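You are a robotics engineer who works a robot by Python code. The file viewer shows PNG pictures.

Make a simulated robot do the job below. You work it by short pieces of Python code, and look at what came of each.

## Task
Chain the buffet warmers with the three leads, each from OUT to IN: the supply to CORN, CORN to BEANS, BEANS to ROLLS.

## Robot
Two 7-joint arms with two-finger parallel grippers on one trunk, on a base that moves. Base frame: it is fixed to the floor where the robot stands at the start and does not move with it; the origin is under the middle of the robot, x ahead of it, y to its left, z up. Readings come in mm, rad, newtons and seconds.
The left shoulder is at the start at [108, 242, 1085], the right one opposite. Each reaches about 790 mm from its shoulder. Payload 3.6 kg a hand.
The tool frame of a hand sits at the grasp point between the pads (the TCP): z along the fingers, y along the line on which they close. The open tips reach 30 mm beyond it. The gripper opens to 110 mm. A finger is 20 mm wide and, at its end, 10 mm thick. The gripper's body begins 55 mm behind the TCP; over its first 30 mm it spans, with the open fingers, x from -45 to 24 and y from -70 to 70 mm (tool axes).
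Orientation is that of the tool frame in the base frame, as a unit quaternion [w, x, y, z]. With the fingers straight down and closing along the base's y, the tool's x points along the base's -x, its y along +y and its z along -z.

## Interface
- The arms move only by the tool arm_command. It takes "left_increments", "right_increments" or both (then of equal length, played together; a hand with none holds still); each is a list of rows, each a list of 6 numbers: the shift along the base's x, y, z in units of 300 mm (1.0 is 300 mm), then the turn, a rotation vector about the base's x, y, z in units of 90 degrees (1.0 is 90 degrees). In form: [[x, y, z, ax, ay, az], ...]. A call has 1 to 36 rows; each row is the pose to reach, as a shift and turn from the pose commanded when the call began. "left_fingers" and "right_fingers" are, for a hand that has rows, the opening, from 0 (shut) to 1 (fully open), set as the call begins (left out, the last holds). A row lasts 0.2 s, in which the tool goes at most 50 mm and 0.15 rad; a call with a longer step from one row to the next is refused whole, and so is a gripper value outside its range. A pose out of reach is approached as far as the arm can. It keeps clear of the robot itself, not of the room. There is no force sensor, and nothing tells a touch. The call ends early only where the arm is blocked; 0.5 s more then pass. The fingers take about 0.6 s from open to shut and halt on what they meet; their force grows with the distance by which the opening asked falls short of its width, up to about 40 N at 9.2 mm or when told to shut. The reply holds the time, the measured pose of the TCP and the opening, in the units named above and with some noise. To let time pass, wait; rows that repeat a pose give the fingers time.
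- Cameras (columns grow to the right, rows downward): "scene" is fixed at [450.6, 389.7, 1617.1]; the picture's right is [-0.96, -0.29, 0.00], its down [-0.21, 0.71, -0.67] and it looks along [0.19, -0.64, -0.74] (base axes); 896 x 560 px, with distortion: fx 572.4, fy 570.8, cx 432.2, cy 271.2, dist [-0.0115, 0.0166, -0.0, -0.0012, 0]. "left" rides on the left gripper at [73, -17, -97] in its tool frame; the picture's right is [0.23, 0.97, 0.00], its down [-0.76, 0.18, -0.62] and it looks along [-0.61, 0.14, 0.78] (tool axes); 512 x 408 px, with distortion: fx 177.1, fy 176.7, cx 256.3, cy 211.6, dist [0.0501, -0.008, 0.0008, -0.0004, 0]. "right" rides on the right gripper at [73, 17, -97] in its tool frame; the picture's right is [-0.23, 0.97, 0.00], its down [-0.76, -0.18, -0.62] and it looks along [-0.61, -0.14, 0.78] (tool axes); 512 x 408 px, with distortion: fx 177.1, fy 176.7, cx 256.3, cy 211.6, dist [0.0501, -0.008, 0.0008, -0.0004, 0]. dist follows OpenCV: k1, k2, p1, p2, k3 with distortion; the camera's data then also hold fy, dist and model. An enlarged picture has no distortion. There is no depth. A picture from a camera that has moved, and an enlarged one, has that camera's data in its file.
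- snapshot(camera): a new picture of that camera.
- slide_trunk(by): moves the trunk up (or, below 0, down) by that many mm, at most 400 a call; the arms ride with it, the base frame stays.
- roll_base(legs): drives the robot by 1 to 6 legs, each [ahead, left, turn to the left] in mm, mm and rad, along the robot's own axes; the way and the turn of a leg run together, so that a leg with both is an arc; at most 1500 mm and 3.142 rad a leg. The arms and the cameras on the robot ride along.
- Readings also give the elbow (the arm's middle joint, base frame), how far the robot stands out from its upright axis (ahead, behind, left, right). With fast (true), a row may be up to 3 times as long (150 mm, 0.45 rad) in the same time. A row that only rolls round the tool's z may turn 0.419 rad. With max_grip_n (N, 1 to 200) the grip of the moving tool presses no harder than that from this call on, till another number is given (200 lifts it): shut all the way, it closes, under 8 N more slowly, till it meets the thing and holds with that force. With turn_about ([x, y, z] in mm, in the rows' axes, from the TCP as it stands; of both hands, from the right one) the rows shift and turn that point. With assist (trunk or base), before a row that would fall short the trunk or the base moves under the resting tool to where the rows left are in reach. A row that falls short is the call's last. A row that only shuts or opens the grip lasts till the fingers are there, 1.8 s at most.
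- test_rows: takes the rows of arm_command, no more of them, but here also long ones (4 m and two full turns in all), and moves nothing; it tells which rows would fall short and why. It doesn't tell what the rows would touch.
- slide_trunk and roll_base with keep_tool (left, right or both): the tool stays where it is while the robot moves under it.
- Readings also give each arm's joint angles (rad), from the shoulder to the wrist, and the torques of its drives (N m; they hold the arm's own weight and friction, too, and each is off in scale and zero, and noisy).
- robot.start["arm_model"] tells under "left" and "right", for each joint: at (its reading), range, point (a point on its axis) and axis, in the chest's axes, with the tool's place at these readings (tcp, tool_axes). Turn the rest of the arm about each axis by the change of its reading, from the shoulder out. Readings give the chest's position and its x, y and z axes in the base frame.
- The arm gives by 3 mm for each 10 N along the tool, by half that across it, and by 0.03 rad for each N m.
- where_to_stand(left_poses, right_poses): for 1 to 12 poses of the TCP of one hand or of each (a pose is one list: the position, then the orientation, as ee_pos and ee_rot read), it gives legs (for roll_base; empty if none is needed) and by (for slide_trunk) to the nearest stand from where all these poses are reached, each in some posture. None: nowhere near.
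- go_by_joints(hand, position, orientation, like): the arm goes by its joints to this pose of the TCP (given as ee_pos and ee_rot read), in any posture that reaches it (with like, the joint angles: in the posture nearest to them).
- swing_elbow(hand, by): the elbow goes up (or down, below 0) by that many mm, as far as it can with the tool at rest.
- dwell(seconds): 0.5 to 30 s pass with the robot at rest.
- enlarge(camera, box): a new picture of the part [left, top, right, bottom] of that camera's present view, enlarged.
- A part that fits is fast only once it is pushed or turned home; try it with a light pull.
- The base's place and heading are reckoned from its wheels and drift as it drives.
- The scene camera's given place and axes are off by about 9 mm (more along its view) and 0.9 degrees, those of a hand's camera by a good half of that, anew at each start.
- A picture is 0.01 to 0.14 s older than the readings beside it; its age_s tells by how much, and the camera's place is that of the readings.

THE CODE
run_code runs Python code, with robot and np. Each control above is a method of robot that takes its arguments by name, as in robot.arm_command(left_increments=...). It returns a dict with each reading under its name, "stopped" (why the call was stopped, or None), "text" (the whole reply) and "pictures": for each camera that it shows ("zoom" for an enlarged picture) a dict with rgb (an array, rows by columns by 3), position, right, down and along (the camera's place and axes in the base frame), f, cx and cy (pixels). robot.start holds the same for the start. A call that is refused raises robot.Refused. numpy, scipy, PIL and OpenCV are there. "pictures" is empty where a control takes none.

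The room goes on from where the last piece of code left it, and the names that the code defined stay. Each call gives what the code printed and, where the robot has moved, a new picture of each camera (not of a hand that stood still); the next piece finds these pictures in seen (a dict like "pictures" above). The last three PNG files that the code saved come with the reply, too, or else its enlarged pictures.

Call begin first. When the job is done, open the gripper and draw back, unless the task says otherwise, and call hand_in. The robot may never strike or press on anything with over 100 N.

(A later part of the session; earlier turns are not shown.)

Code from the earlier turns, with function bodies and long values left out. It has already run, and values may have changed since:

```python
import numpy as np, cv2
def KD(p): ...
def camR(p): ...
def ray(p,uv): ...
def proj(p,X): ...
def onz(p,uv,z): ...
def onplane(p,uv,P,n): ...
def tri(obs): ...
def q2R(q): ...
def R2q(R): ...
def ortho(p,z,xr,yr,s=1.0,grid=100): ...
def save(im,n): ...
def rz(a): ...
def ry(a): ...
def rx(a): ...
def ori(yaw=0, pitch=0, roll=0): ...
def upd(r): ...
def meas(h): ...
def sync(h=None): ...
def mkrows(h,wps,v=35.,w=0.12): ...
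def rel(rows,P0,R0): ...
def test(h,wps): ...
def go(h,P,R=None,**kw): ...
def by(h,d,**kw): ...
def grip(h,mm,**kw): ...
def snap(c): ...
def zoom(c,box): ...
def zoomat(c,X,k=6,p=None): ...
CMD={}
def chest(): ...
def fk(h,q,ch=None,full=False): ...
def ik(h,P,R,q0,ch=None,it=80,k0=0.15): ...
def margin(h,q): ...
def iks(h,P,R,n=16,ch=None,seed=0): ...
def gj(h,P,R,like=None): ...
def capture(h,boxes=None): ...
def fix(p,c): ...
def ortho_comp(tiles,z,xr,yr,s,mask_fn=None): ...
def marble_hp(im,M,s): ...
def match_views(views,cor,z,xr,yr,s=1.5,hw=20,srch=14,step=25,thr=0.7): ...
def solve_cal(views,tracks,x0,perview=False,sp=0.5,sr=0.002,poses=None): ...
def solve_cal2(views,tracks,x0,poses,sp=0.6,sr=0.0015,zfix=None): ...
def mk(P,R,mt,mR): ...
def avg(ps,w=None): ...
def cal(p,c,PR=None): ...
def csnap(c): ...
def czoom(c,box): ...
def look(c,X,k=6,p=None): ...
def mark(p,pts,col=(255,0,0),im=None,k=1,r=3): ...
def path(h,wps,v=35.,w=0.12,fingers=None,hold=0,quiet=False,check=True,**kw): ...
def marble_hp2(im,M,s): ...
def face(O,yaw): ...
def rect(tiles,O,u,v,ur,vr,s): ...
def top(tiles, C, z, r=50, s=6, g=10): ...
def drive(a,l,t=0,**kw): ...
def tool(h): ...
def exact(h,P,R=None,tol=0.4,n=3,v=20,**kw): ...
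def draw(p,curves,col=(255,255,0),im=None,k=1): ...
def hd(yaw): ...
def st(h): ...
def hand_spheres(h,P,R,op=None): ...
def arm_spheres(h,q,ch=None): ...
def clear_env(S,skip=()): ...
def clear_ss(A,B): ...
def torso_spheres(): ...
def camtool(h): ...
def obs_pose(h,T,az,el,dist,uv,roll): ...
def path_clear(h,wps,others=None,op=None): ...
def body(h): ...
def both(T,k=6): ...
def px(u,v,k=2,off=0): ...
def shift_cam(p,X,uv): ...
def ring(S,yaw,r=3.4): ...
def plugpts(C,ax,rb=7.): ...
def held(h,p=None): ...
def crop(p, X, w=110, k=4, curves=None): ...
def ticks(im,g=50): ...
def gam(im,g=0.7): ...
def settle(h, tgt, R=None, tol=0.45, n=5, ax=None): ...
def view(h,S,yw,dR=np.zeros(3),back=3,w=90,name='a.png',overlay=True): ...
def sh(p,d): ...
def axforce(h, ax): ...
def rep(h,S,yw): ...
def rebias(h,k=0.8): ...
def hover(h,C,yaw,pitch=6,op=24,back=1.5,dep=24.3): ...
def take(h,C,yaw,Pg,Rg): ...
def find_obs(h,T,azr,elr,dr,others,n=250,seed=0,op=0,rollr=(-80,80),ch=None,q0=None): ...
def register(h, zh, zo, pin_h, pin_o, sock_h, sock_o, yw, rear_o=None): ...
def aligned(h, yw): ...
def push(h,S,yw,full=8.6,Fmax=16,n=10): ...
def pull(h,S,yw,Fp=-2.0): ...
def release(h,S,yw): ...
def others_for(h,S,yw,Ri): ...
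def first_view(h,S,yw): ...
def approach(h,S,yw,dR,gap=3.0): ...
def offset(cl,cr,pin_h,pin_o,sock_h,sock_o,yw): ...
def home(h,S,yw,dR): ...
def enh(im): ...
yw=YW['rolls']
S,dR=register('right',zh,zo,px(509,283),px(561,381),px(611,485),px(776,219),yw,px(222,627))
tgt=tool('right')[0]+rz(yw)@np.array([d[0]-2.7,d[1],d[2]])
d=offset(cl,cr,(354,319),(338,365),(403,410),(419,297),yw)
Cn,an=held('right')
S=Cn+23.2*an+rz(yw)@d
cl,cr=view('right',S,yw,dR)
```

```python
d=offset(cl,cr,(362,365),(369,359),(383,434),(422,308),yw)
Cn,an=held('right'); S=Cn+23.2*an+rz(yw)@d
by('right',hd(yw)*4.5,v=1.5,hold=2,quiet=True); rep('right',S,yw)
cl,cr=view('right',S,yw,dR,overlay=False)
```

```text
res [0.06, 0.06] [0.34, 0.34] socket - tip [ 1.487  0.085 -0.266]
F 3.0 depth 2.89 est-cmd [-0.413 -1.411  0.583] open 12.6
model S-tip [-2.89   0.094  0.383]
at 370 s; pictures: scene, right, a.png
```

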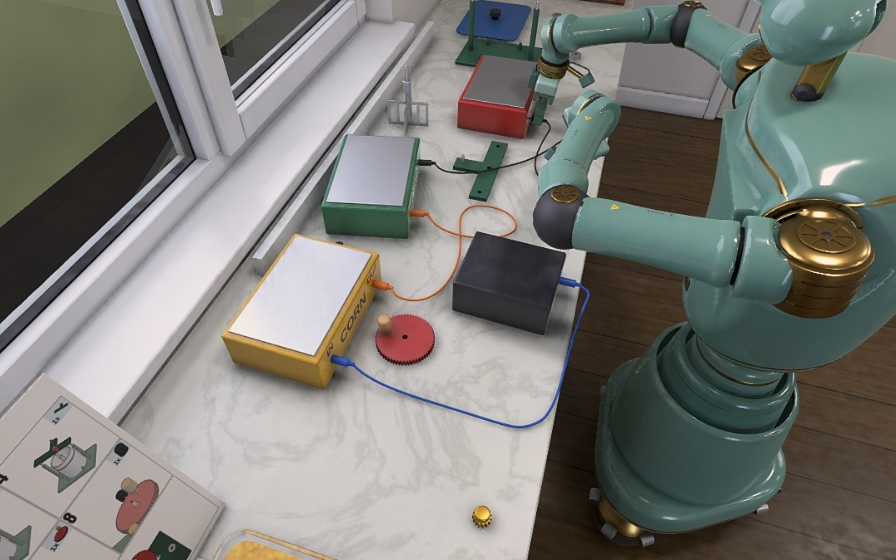

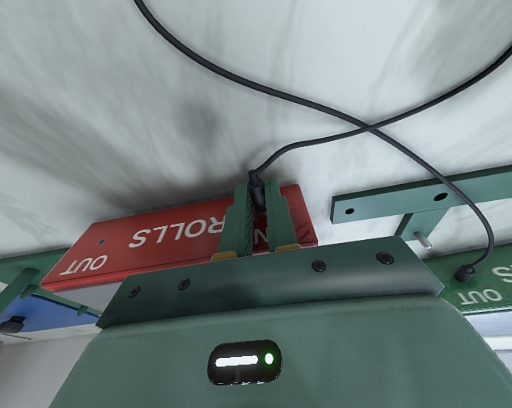

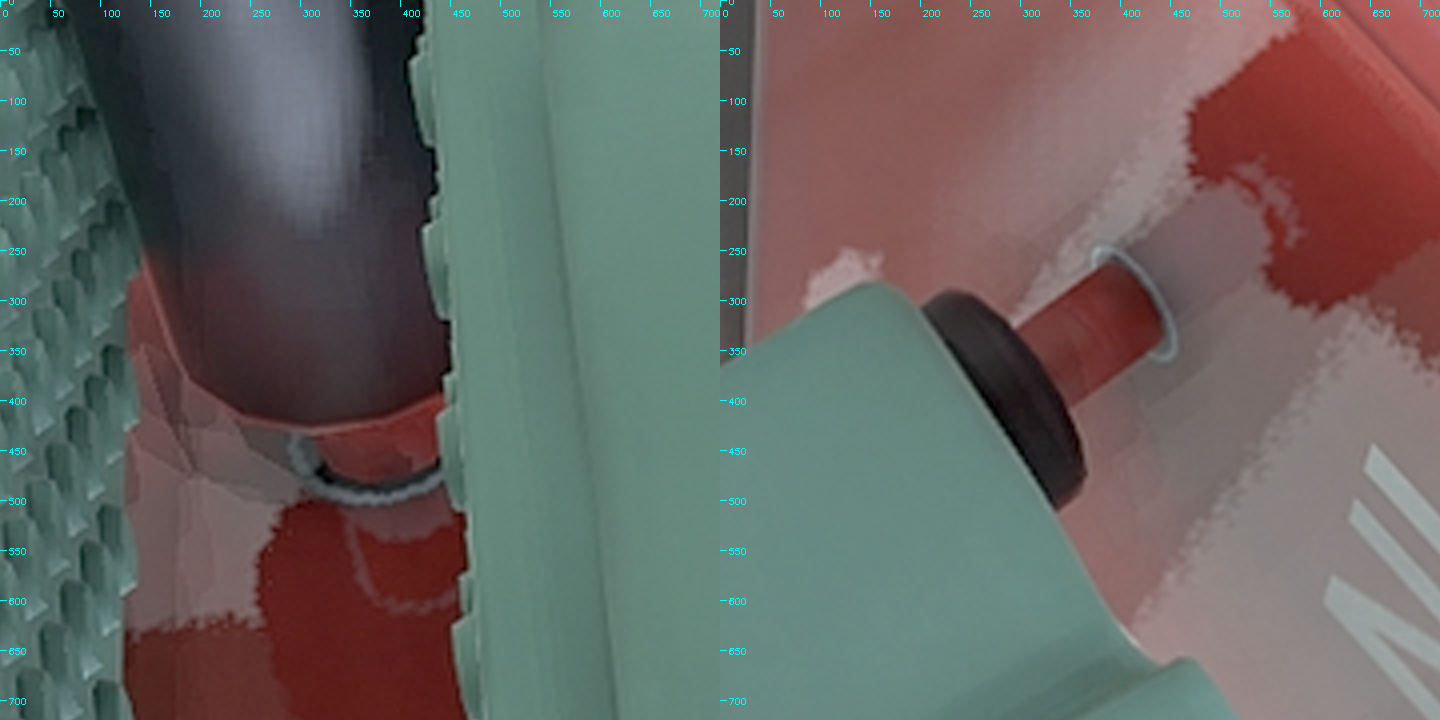

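```python
home('right',S,yw,dR)
```

```text
F 5.4 depth 4.64 est-cmd [-0.508 -1.999  0.24 ] open 12.6
F 6.9 depth 5.34 est-cmd [-1.759 -1.563  0.99 ] open 12.6
F 10.1 depth 5.89 est-cmd [-3.178 -1.788  0.513] open 12.6
F 10.0 depth 7.52 est-cmd [-3.589 -2.598  0.648] open 12.6
F 9.4 depth 10.00 est-cmd [-3.096 -1.303  0.83 ] open 12.6
model S-tip [-9.999 -0.098  0.363]
F 9.4 depth 10.99 est-cmd [-3.122 -1.371  0.895] open 12.6
model S-tip [-10.992   0.025   0.278]
F 14.5 depth 10.64 est-cmd [-4.392 -1.128  0.538] open 12.6
model S-tip [-10.638  -0.182   0.724]
at 376 s; pictures: scene, right, a.png
```

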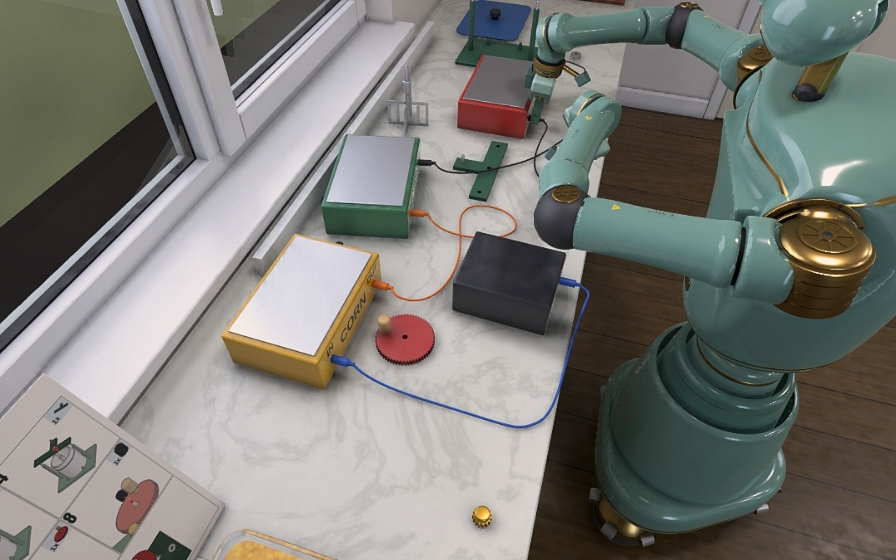

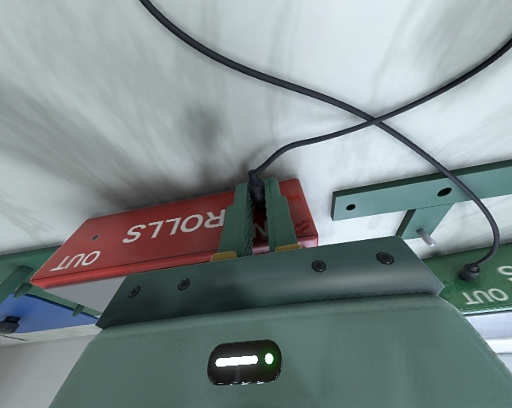

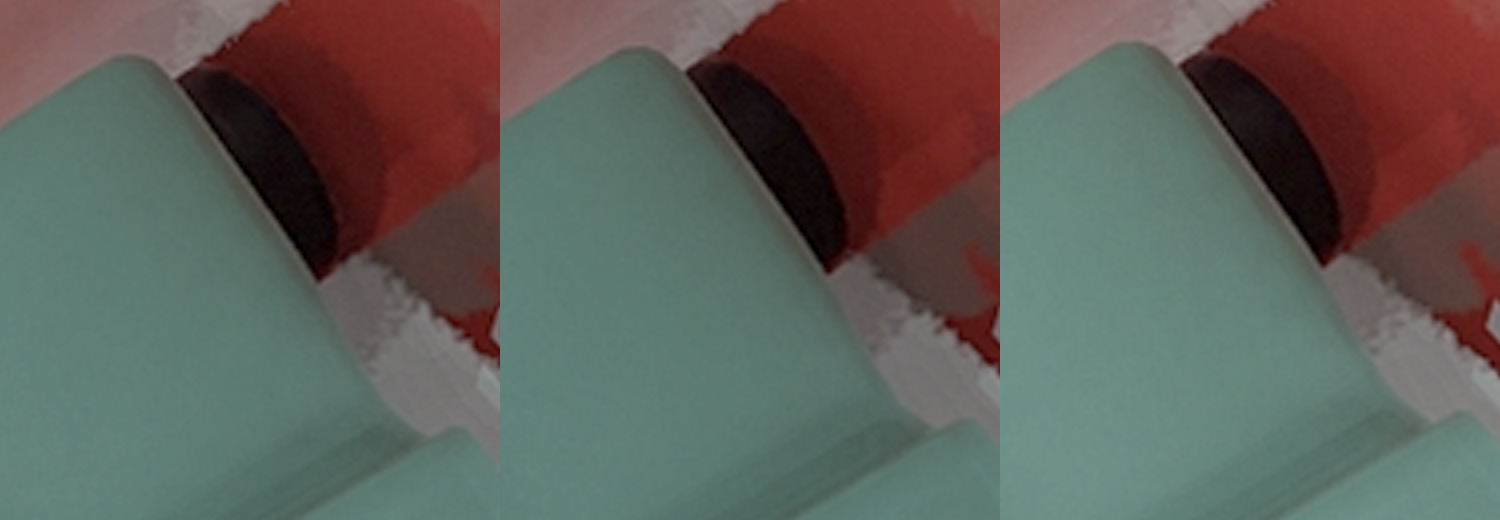

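```python
pull('right',S,yw)
c2=view('right',S,yw,dR,overlay=False)[1]
release('right',S,yw)
zo=look('left',S-hd(yw)*15,6); save(np.hstack([cv2.resize(gam(c2['rgb'][130:650,150:670]),(410,410)),gam(zo['rgb'])[:410]]),'a.png')
wps=[(CMD['left'][0]+np.array([20,60,100]),None),(np.array([520,-330,1080]),None)]
print(path_clear('left',wps,body('right')),test('left',wps)); path('left',wps,v=25)
wps=[(np.array([500,-850,1050]),None)]
print(path_clear('right',wps,body('left'))); path('right',wps,v=25,fingers=1.0)
```

```text
F 11.0 depth 10.61 est-cmd [-2.966 -1.109  0.471] open 12.6
F 6.6 depth 10.40 est-cmd [-1.737 -0.918  0.537] open 12.6
F 2.0 depth 10.51 est-cmd [-0.264 -1.085  0.175] open 12.6
F -1.6 depth 10.04 est-cmd [-0.14  -1.119  0.693] open 12.6
F -2.3 depth 10.02 est-cmd [ 0.535 -1.151  0.706] open 12.6
model S-tip [-10.019  -0.141   0.171]
F 3.7 depth 10.18 est-cmd [-0.769 -1.196  0.561] open 12.6
right at [ 553.4 -862.9  959.9] err [-0.645 -0.934  1.036] rot err [ 0.    -0.002  0.002] open 28.5 t 384.1
Traceback (most recent call last):
  File "code90", line 7, in <module>
    print(path_clear('left',wps,body('right')),test('left',wps)); path('left',wps,v=25)
                                               ~~~~^^^^^^^^^^^^
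ValueError: matmul: Input operand 0 does not have enough dimensions (has 0, gufunc core with signature (n?,k),(k,m?)->(n?,m?) requires 1)
at 384 s; pictures: scene, right, a.png
```

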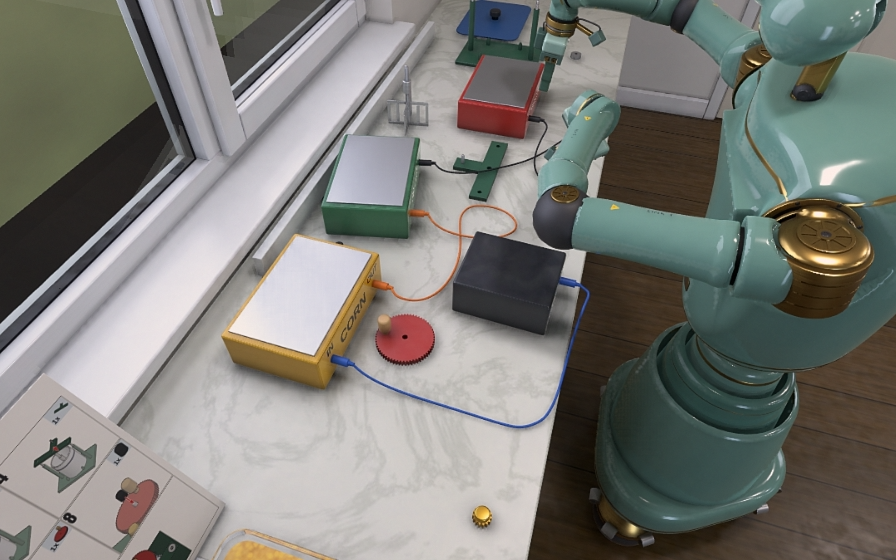

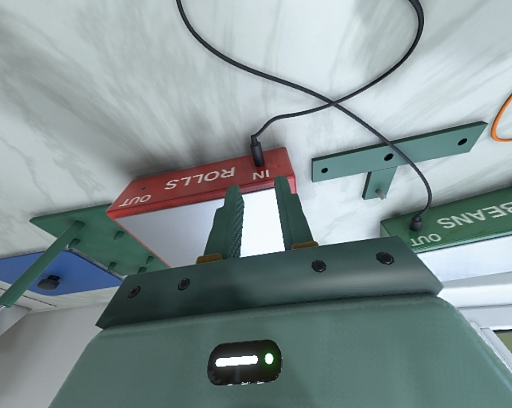

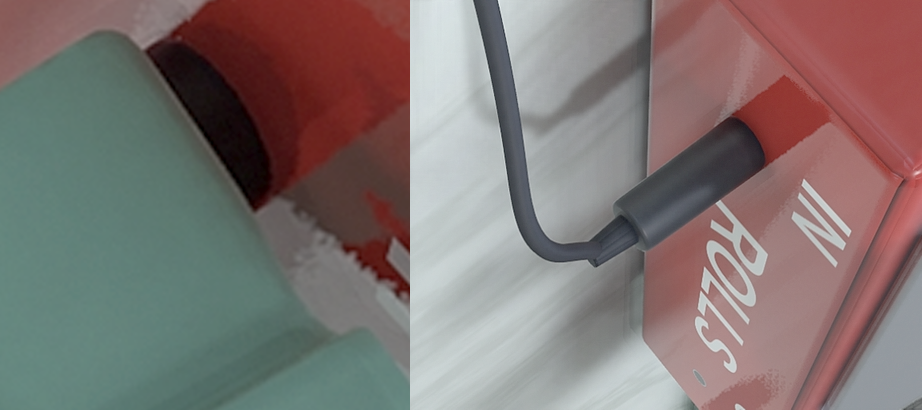

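```python
Rl=CMD['left'][1]
wps=[(CMD['left'][0]+np.array([20,60,100]),Rl),(np.array([520,-330,1080]),Rl)]
print(path_clear('left',wps,body('right')),test('left',wps)); path('left',wps,v=25)
wps=[(np.array([500,-850,1050]),CMD['right'][1])]
print(path_clear('right',wps,body('left'))); path('right',wps,v=25,fingers=1.0)
grip('left',110,hold=3)
drive(-170,0)
upd(robot.dwell(seconds=5))
scn=csnap('scene')
pts={'supply OUT':(425,-357,838),'CORN IN':(750,-86,838),'CORN OUT':(745,-257,838),'BEANS IN':(742,-458,838),'BEANS OUT':(775,-626,838),'ROLLS IN':(572,-870,838)}
ims=[]
for k,X in pts.items():
    z=look('scene',X,6,scn); c=crop(z,np.array(X,float),130,2); im=gam(c['rgb']); cv2.putText(im,k,(8,22),0,0.7,(255,255,0),2); ims.append(im)
save(np.vstack([np.hstack(ims[:3]),np.hstack(ims[3:])]),'a.png')
a=robot.start['pictures']['scene']['rgb']; b=scn['rgb']
save(cv2.resize(cv2.addWeighted(a,0.5,b,0.5,0)[:,150:660],None,fx=2,fy=2,interpolation=cv2.INTER_CUBIC),'b.png')
```

```text
((88.97600255770202, 'table'), 110.15028904936935) every row is in reach
left at [ 520.6 -331.5 1078.4] err [ 0.6 -1.5 -1.6] rot err [-0.004  0.004 -0.001] open 0.0 t 388.1
((65.00089951569977, 'rolls'), 419.92284886961613)
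right at [ 499.6 -851.3 1051.2] err [-0.4 -1.3  1.2] rot err [-0.002 -0.002  0.002] open 110.0 t 389.6
left at [ 520.5 -331.4 1078.1] err [ 0.5 -1.4 -1.9] rot err [-0.001 -0.002 -0.001] open 109.8 t 391.1
base [-119.0, -470.0, 0.009] L [355.4, -333.7, 1076.9] R [336.3, -853.1, 1050.4] out [544.0, 318.0, 550.0, 603.0]
at 398 s; pictures: scene, right, left, a.png, b.png
```

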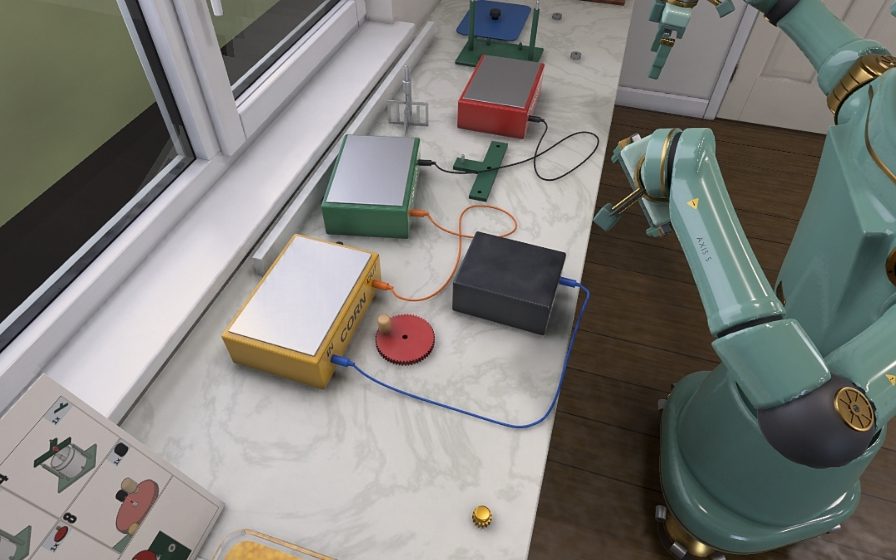

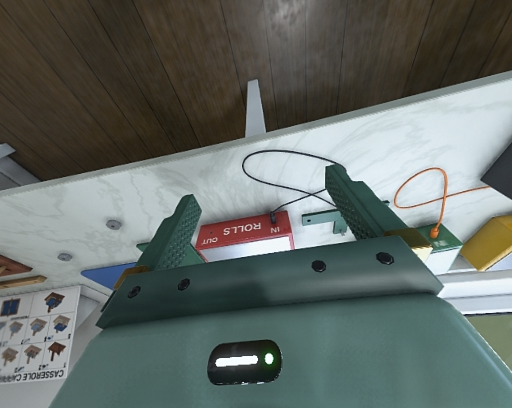

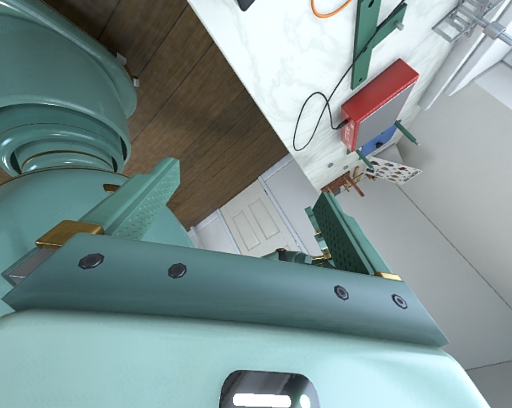

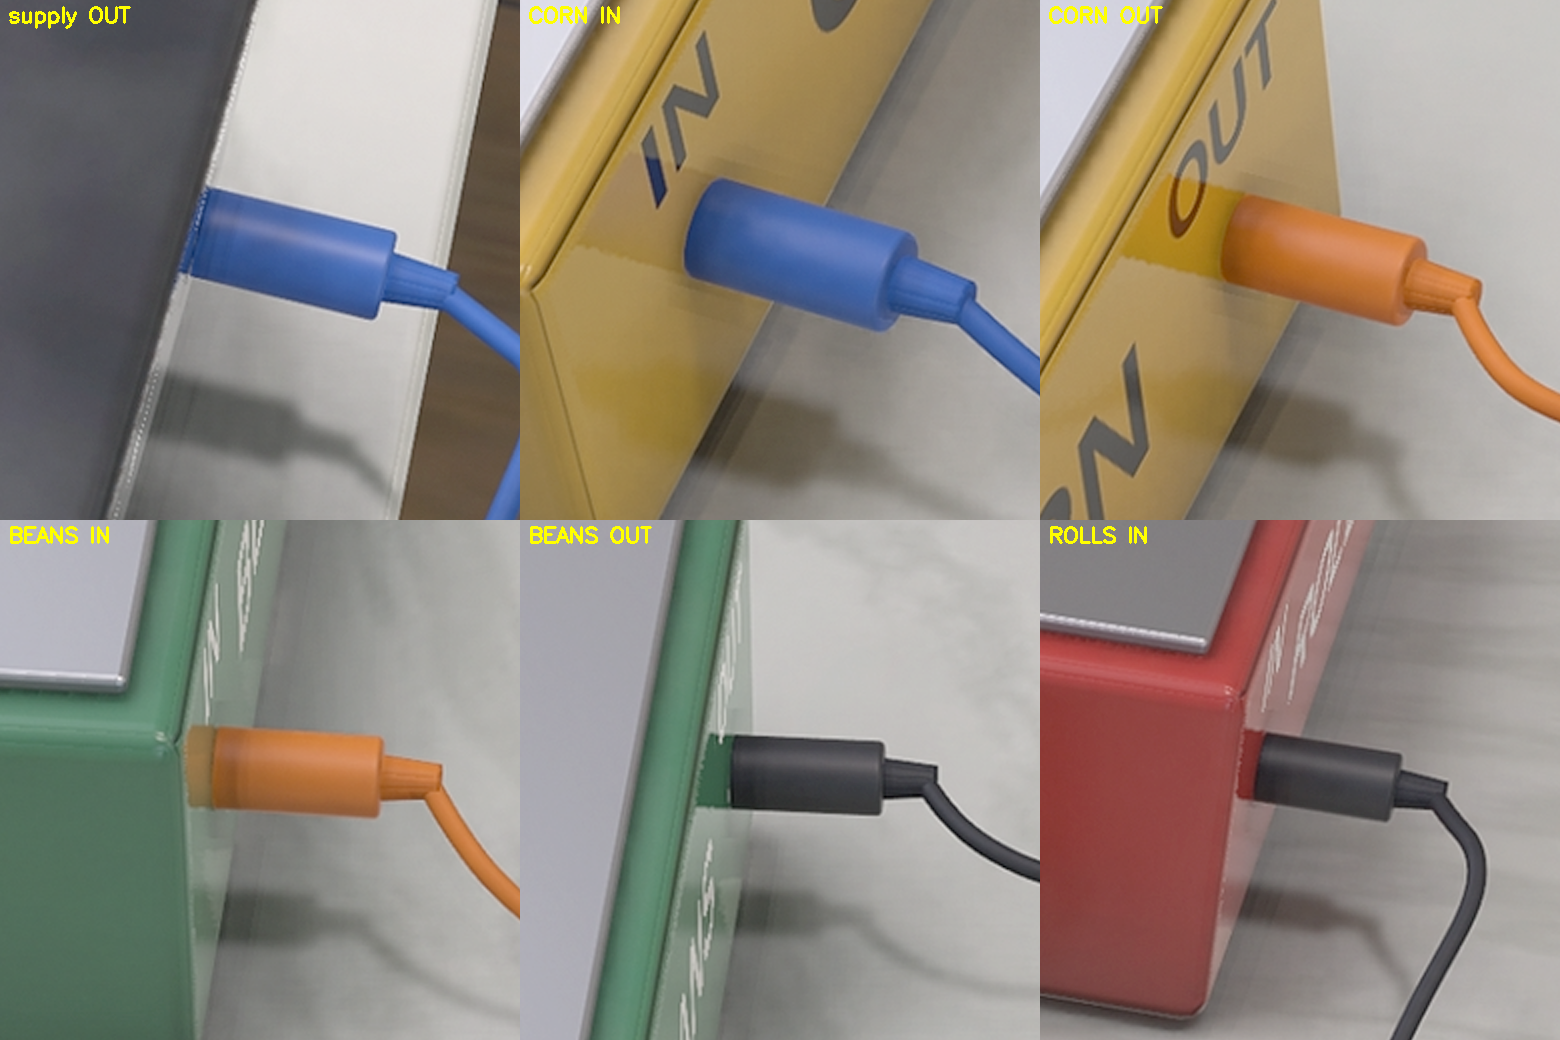

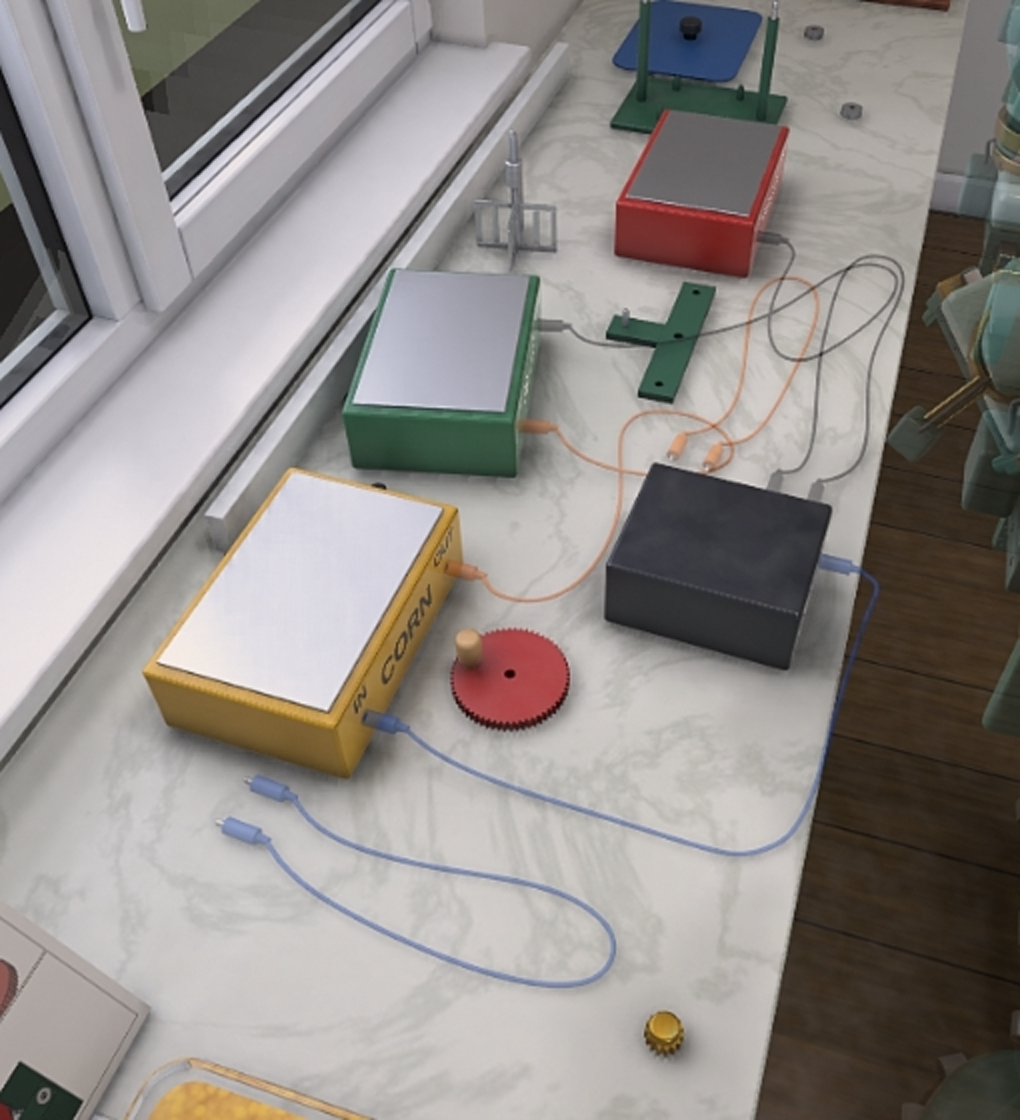

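Request:
hand_in()

```text
Handed in.
```

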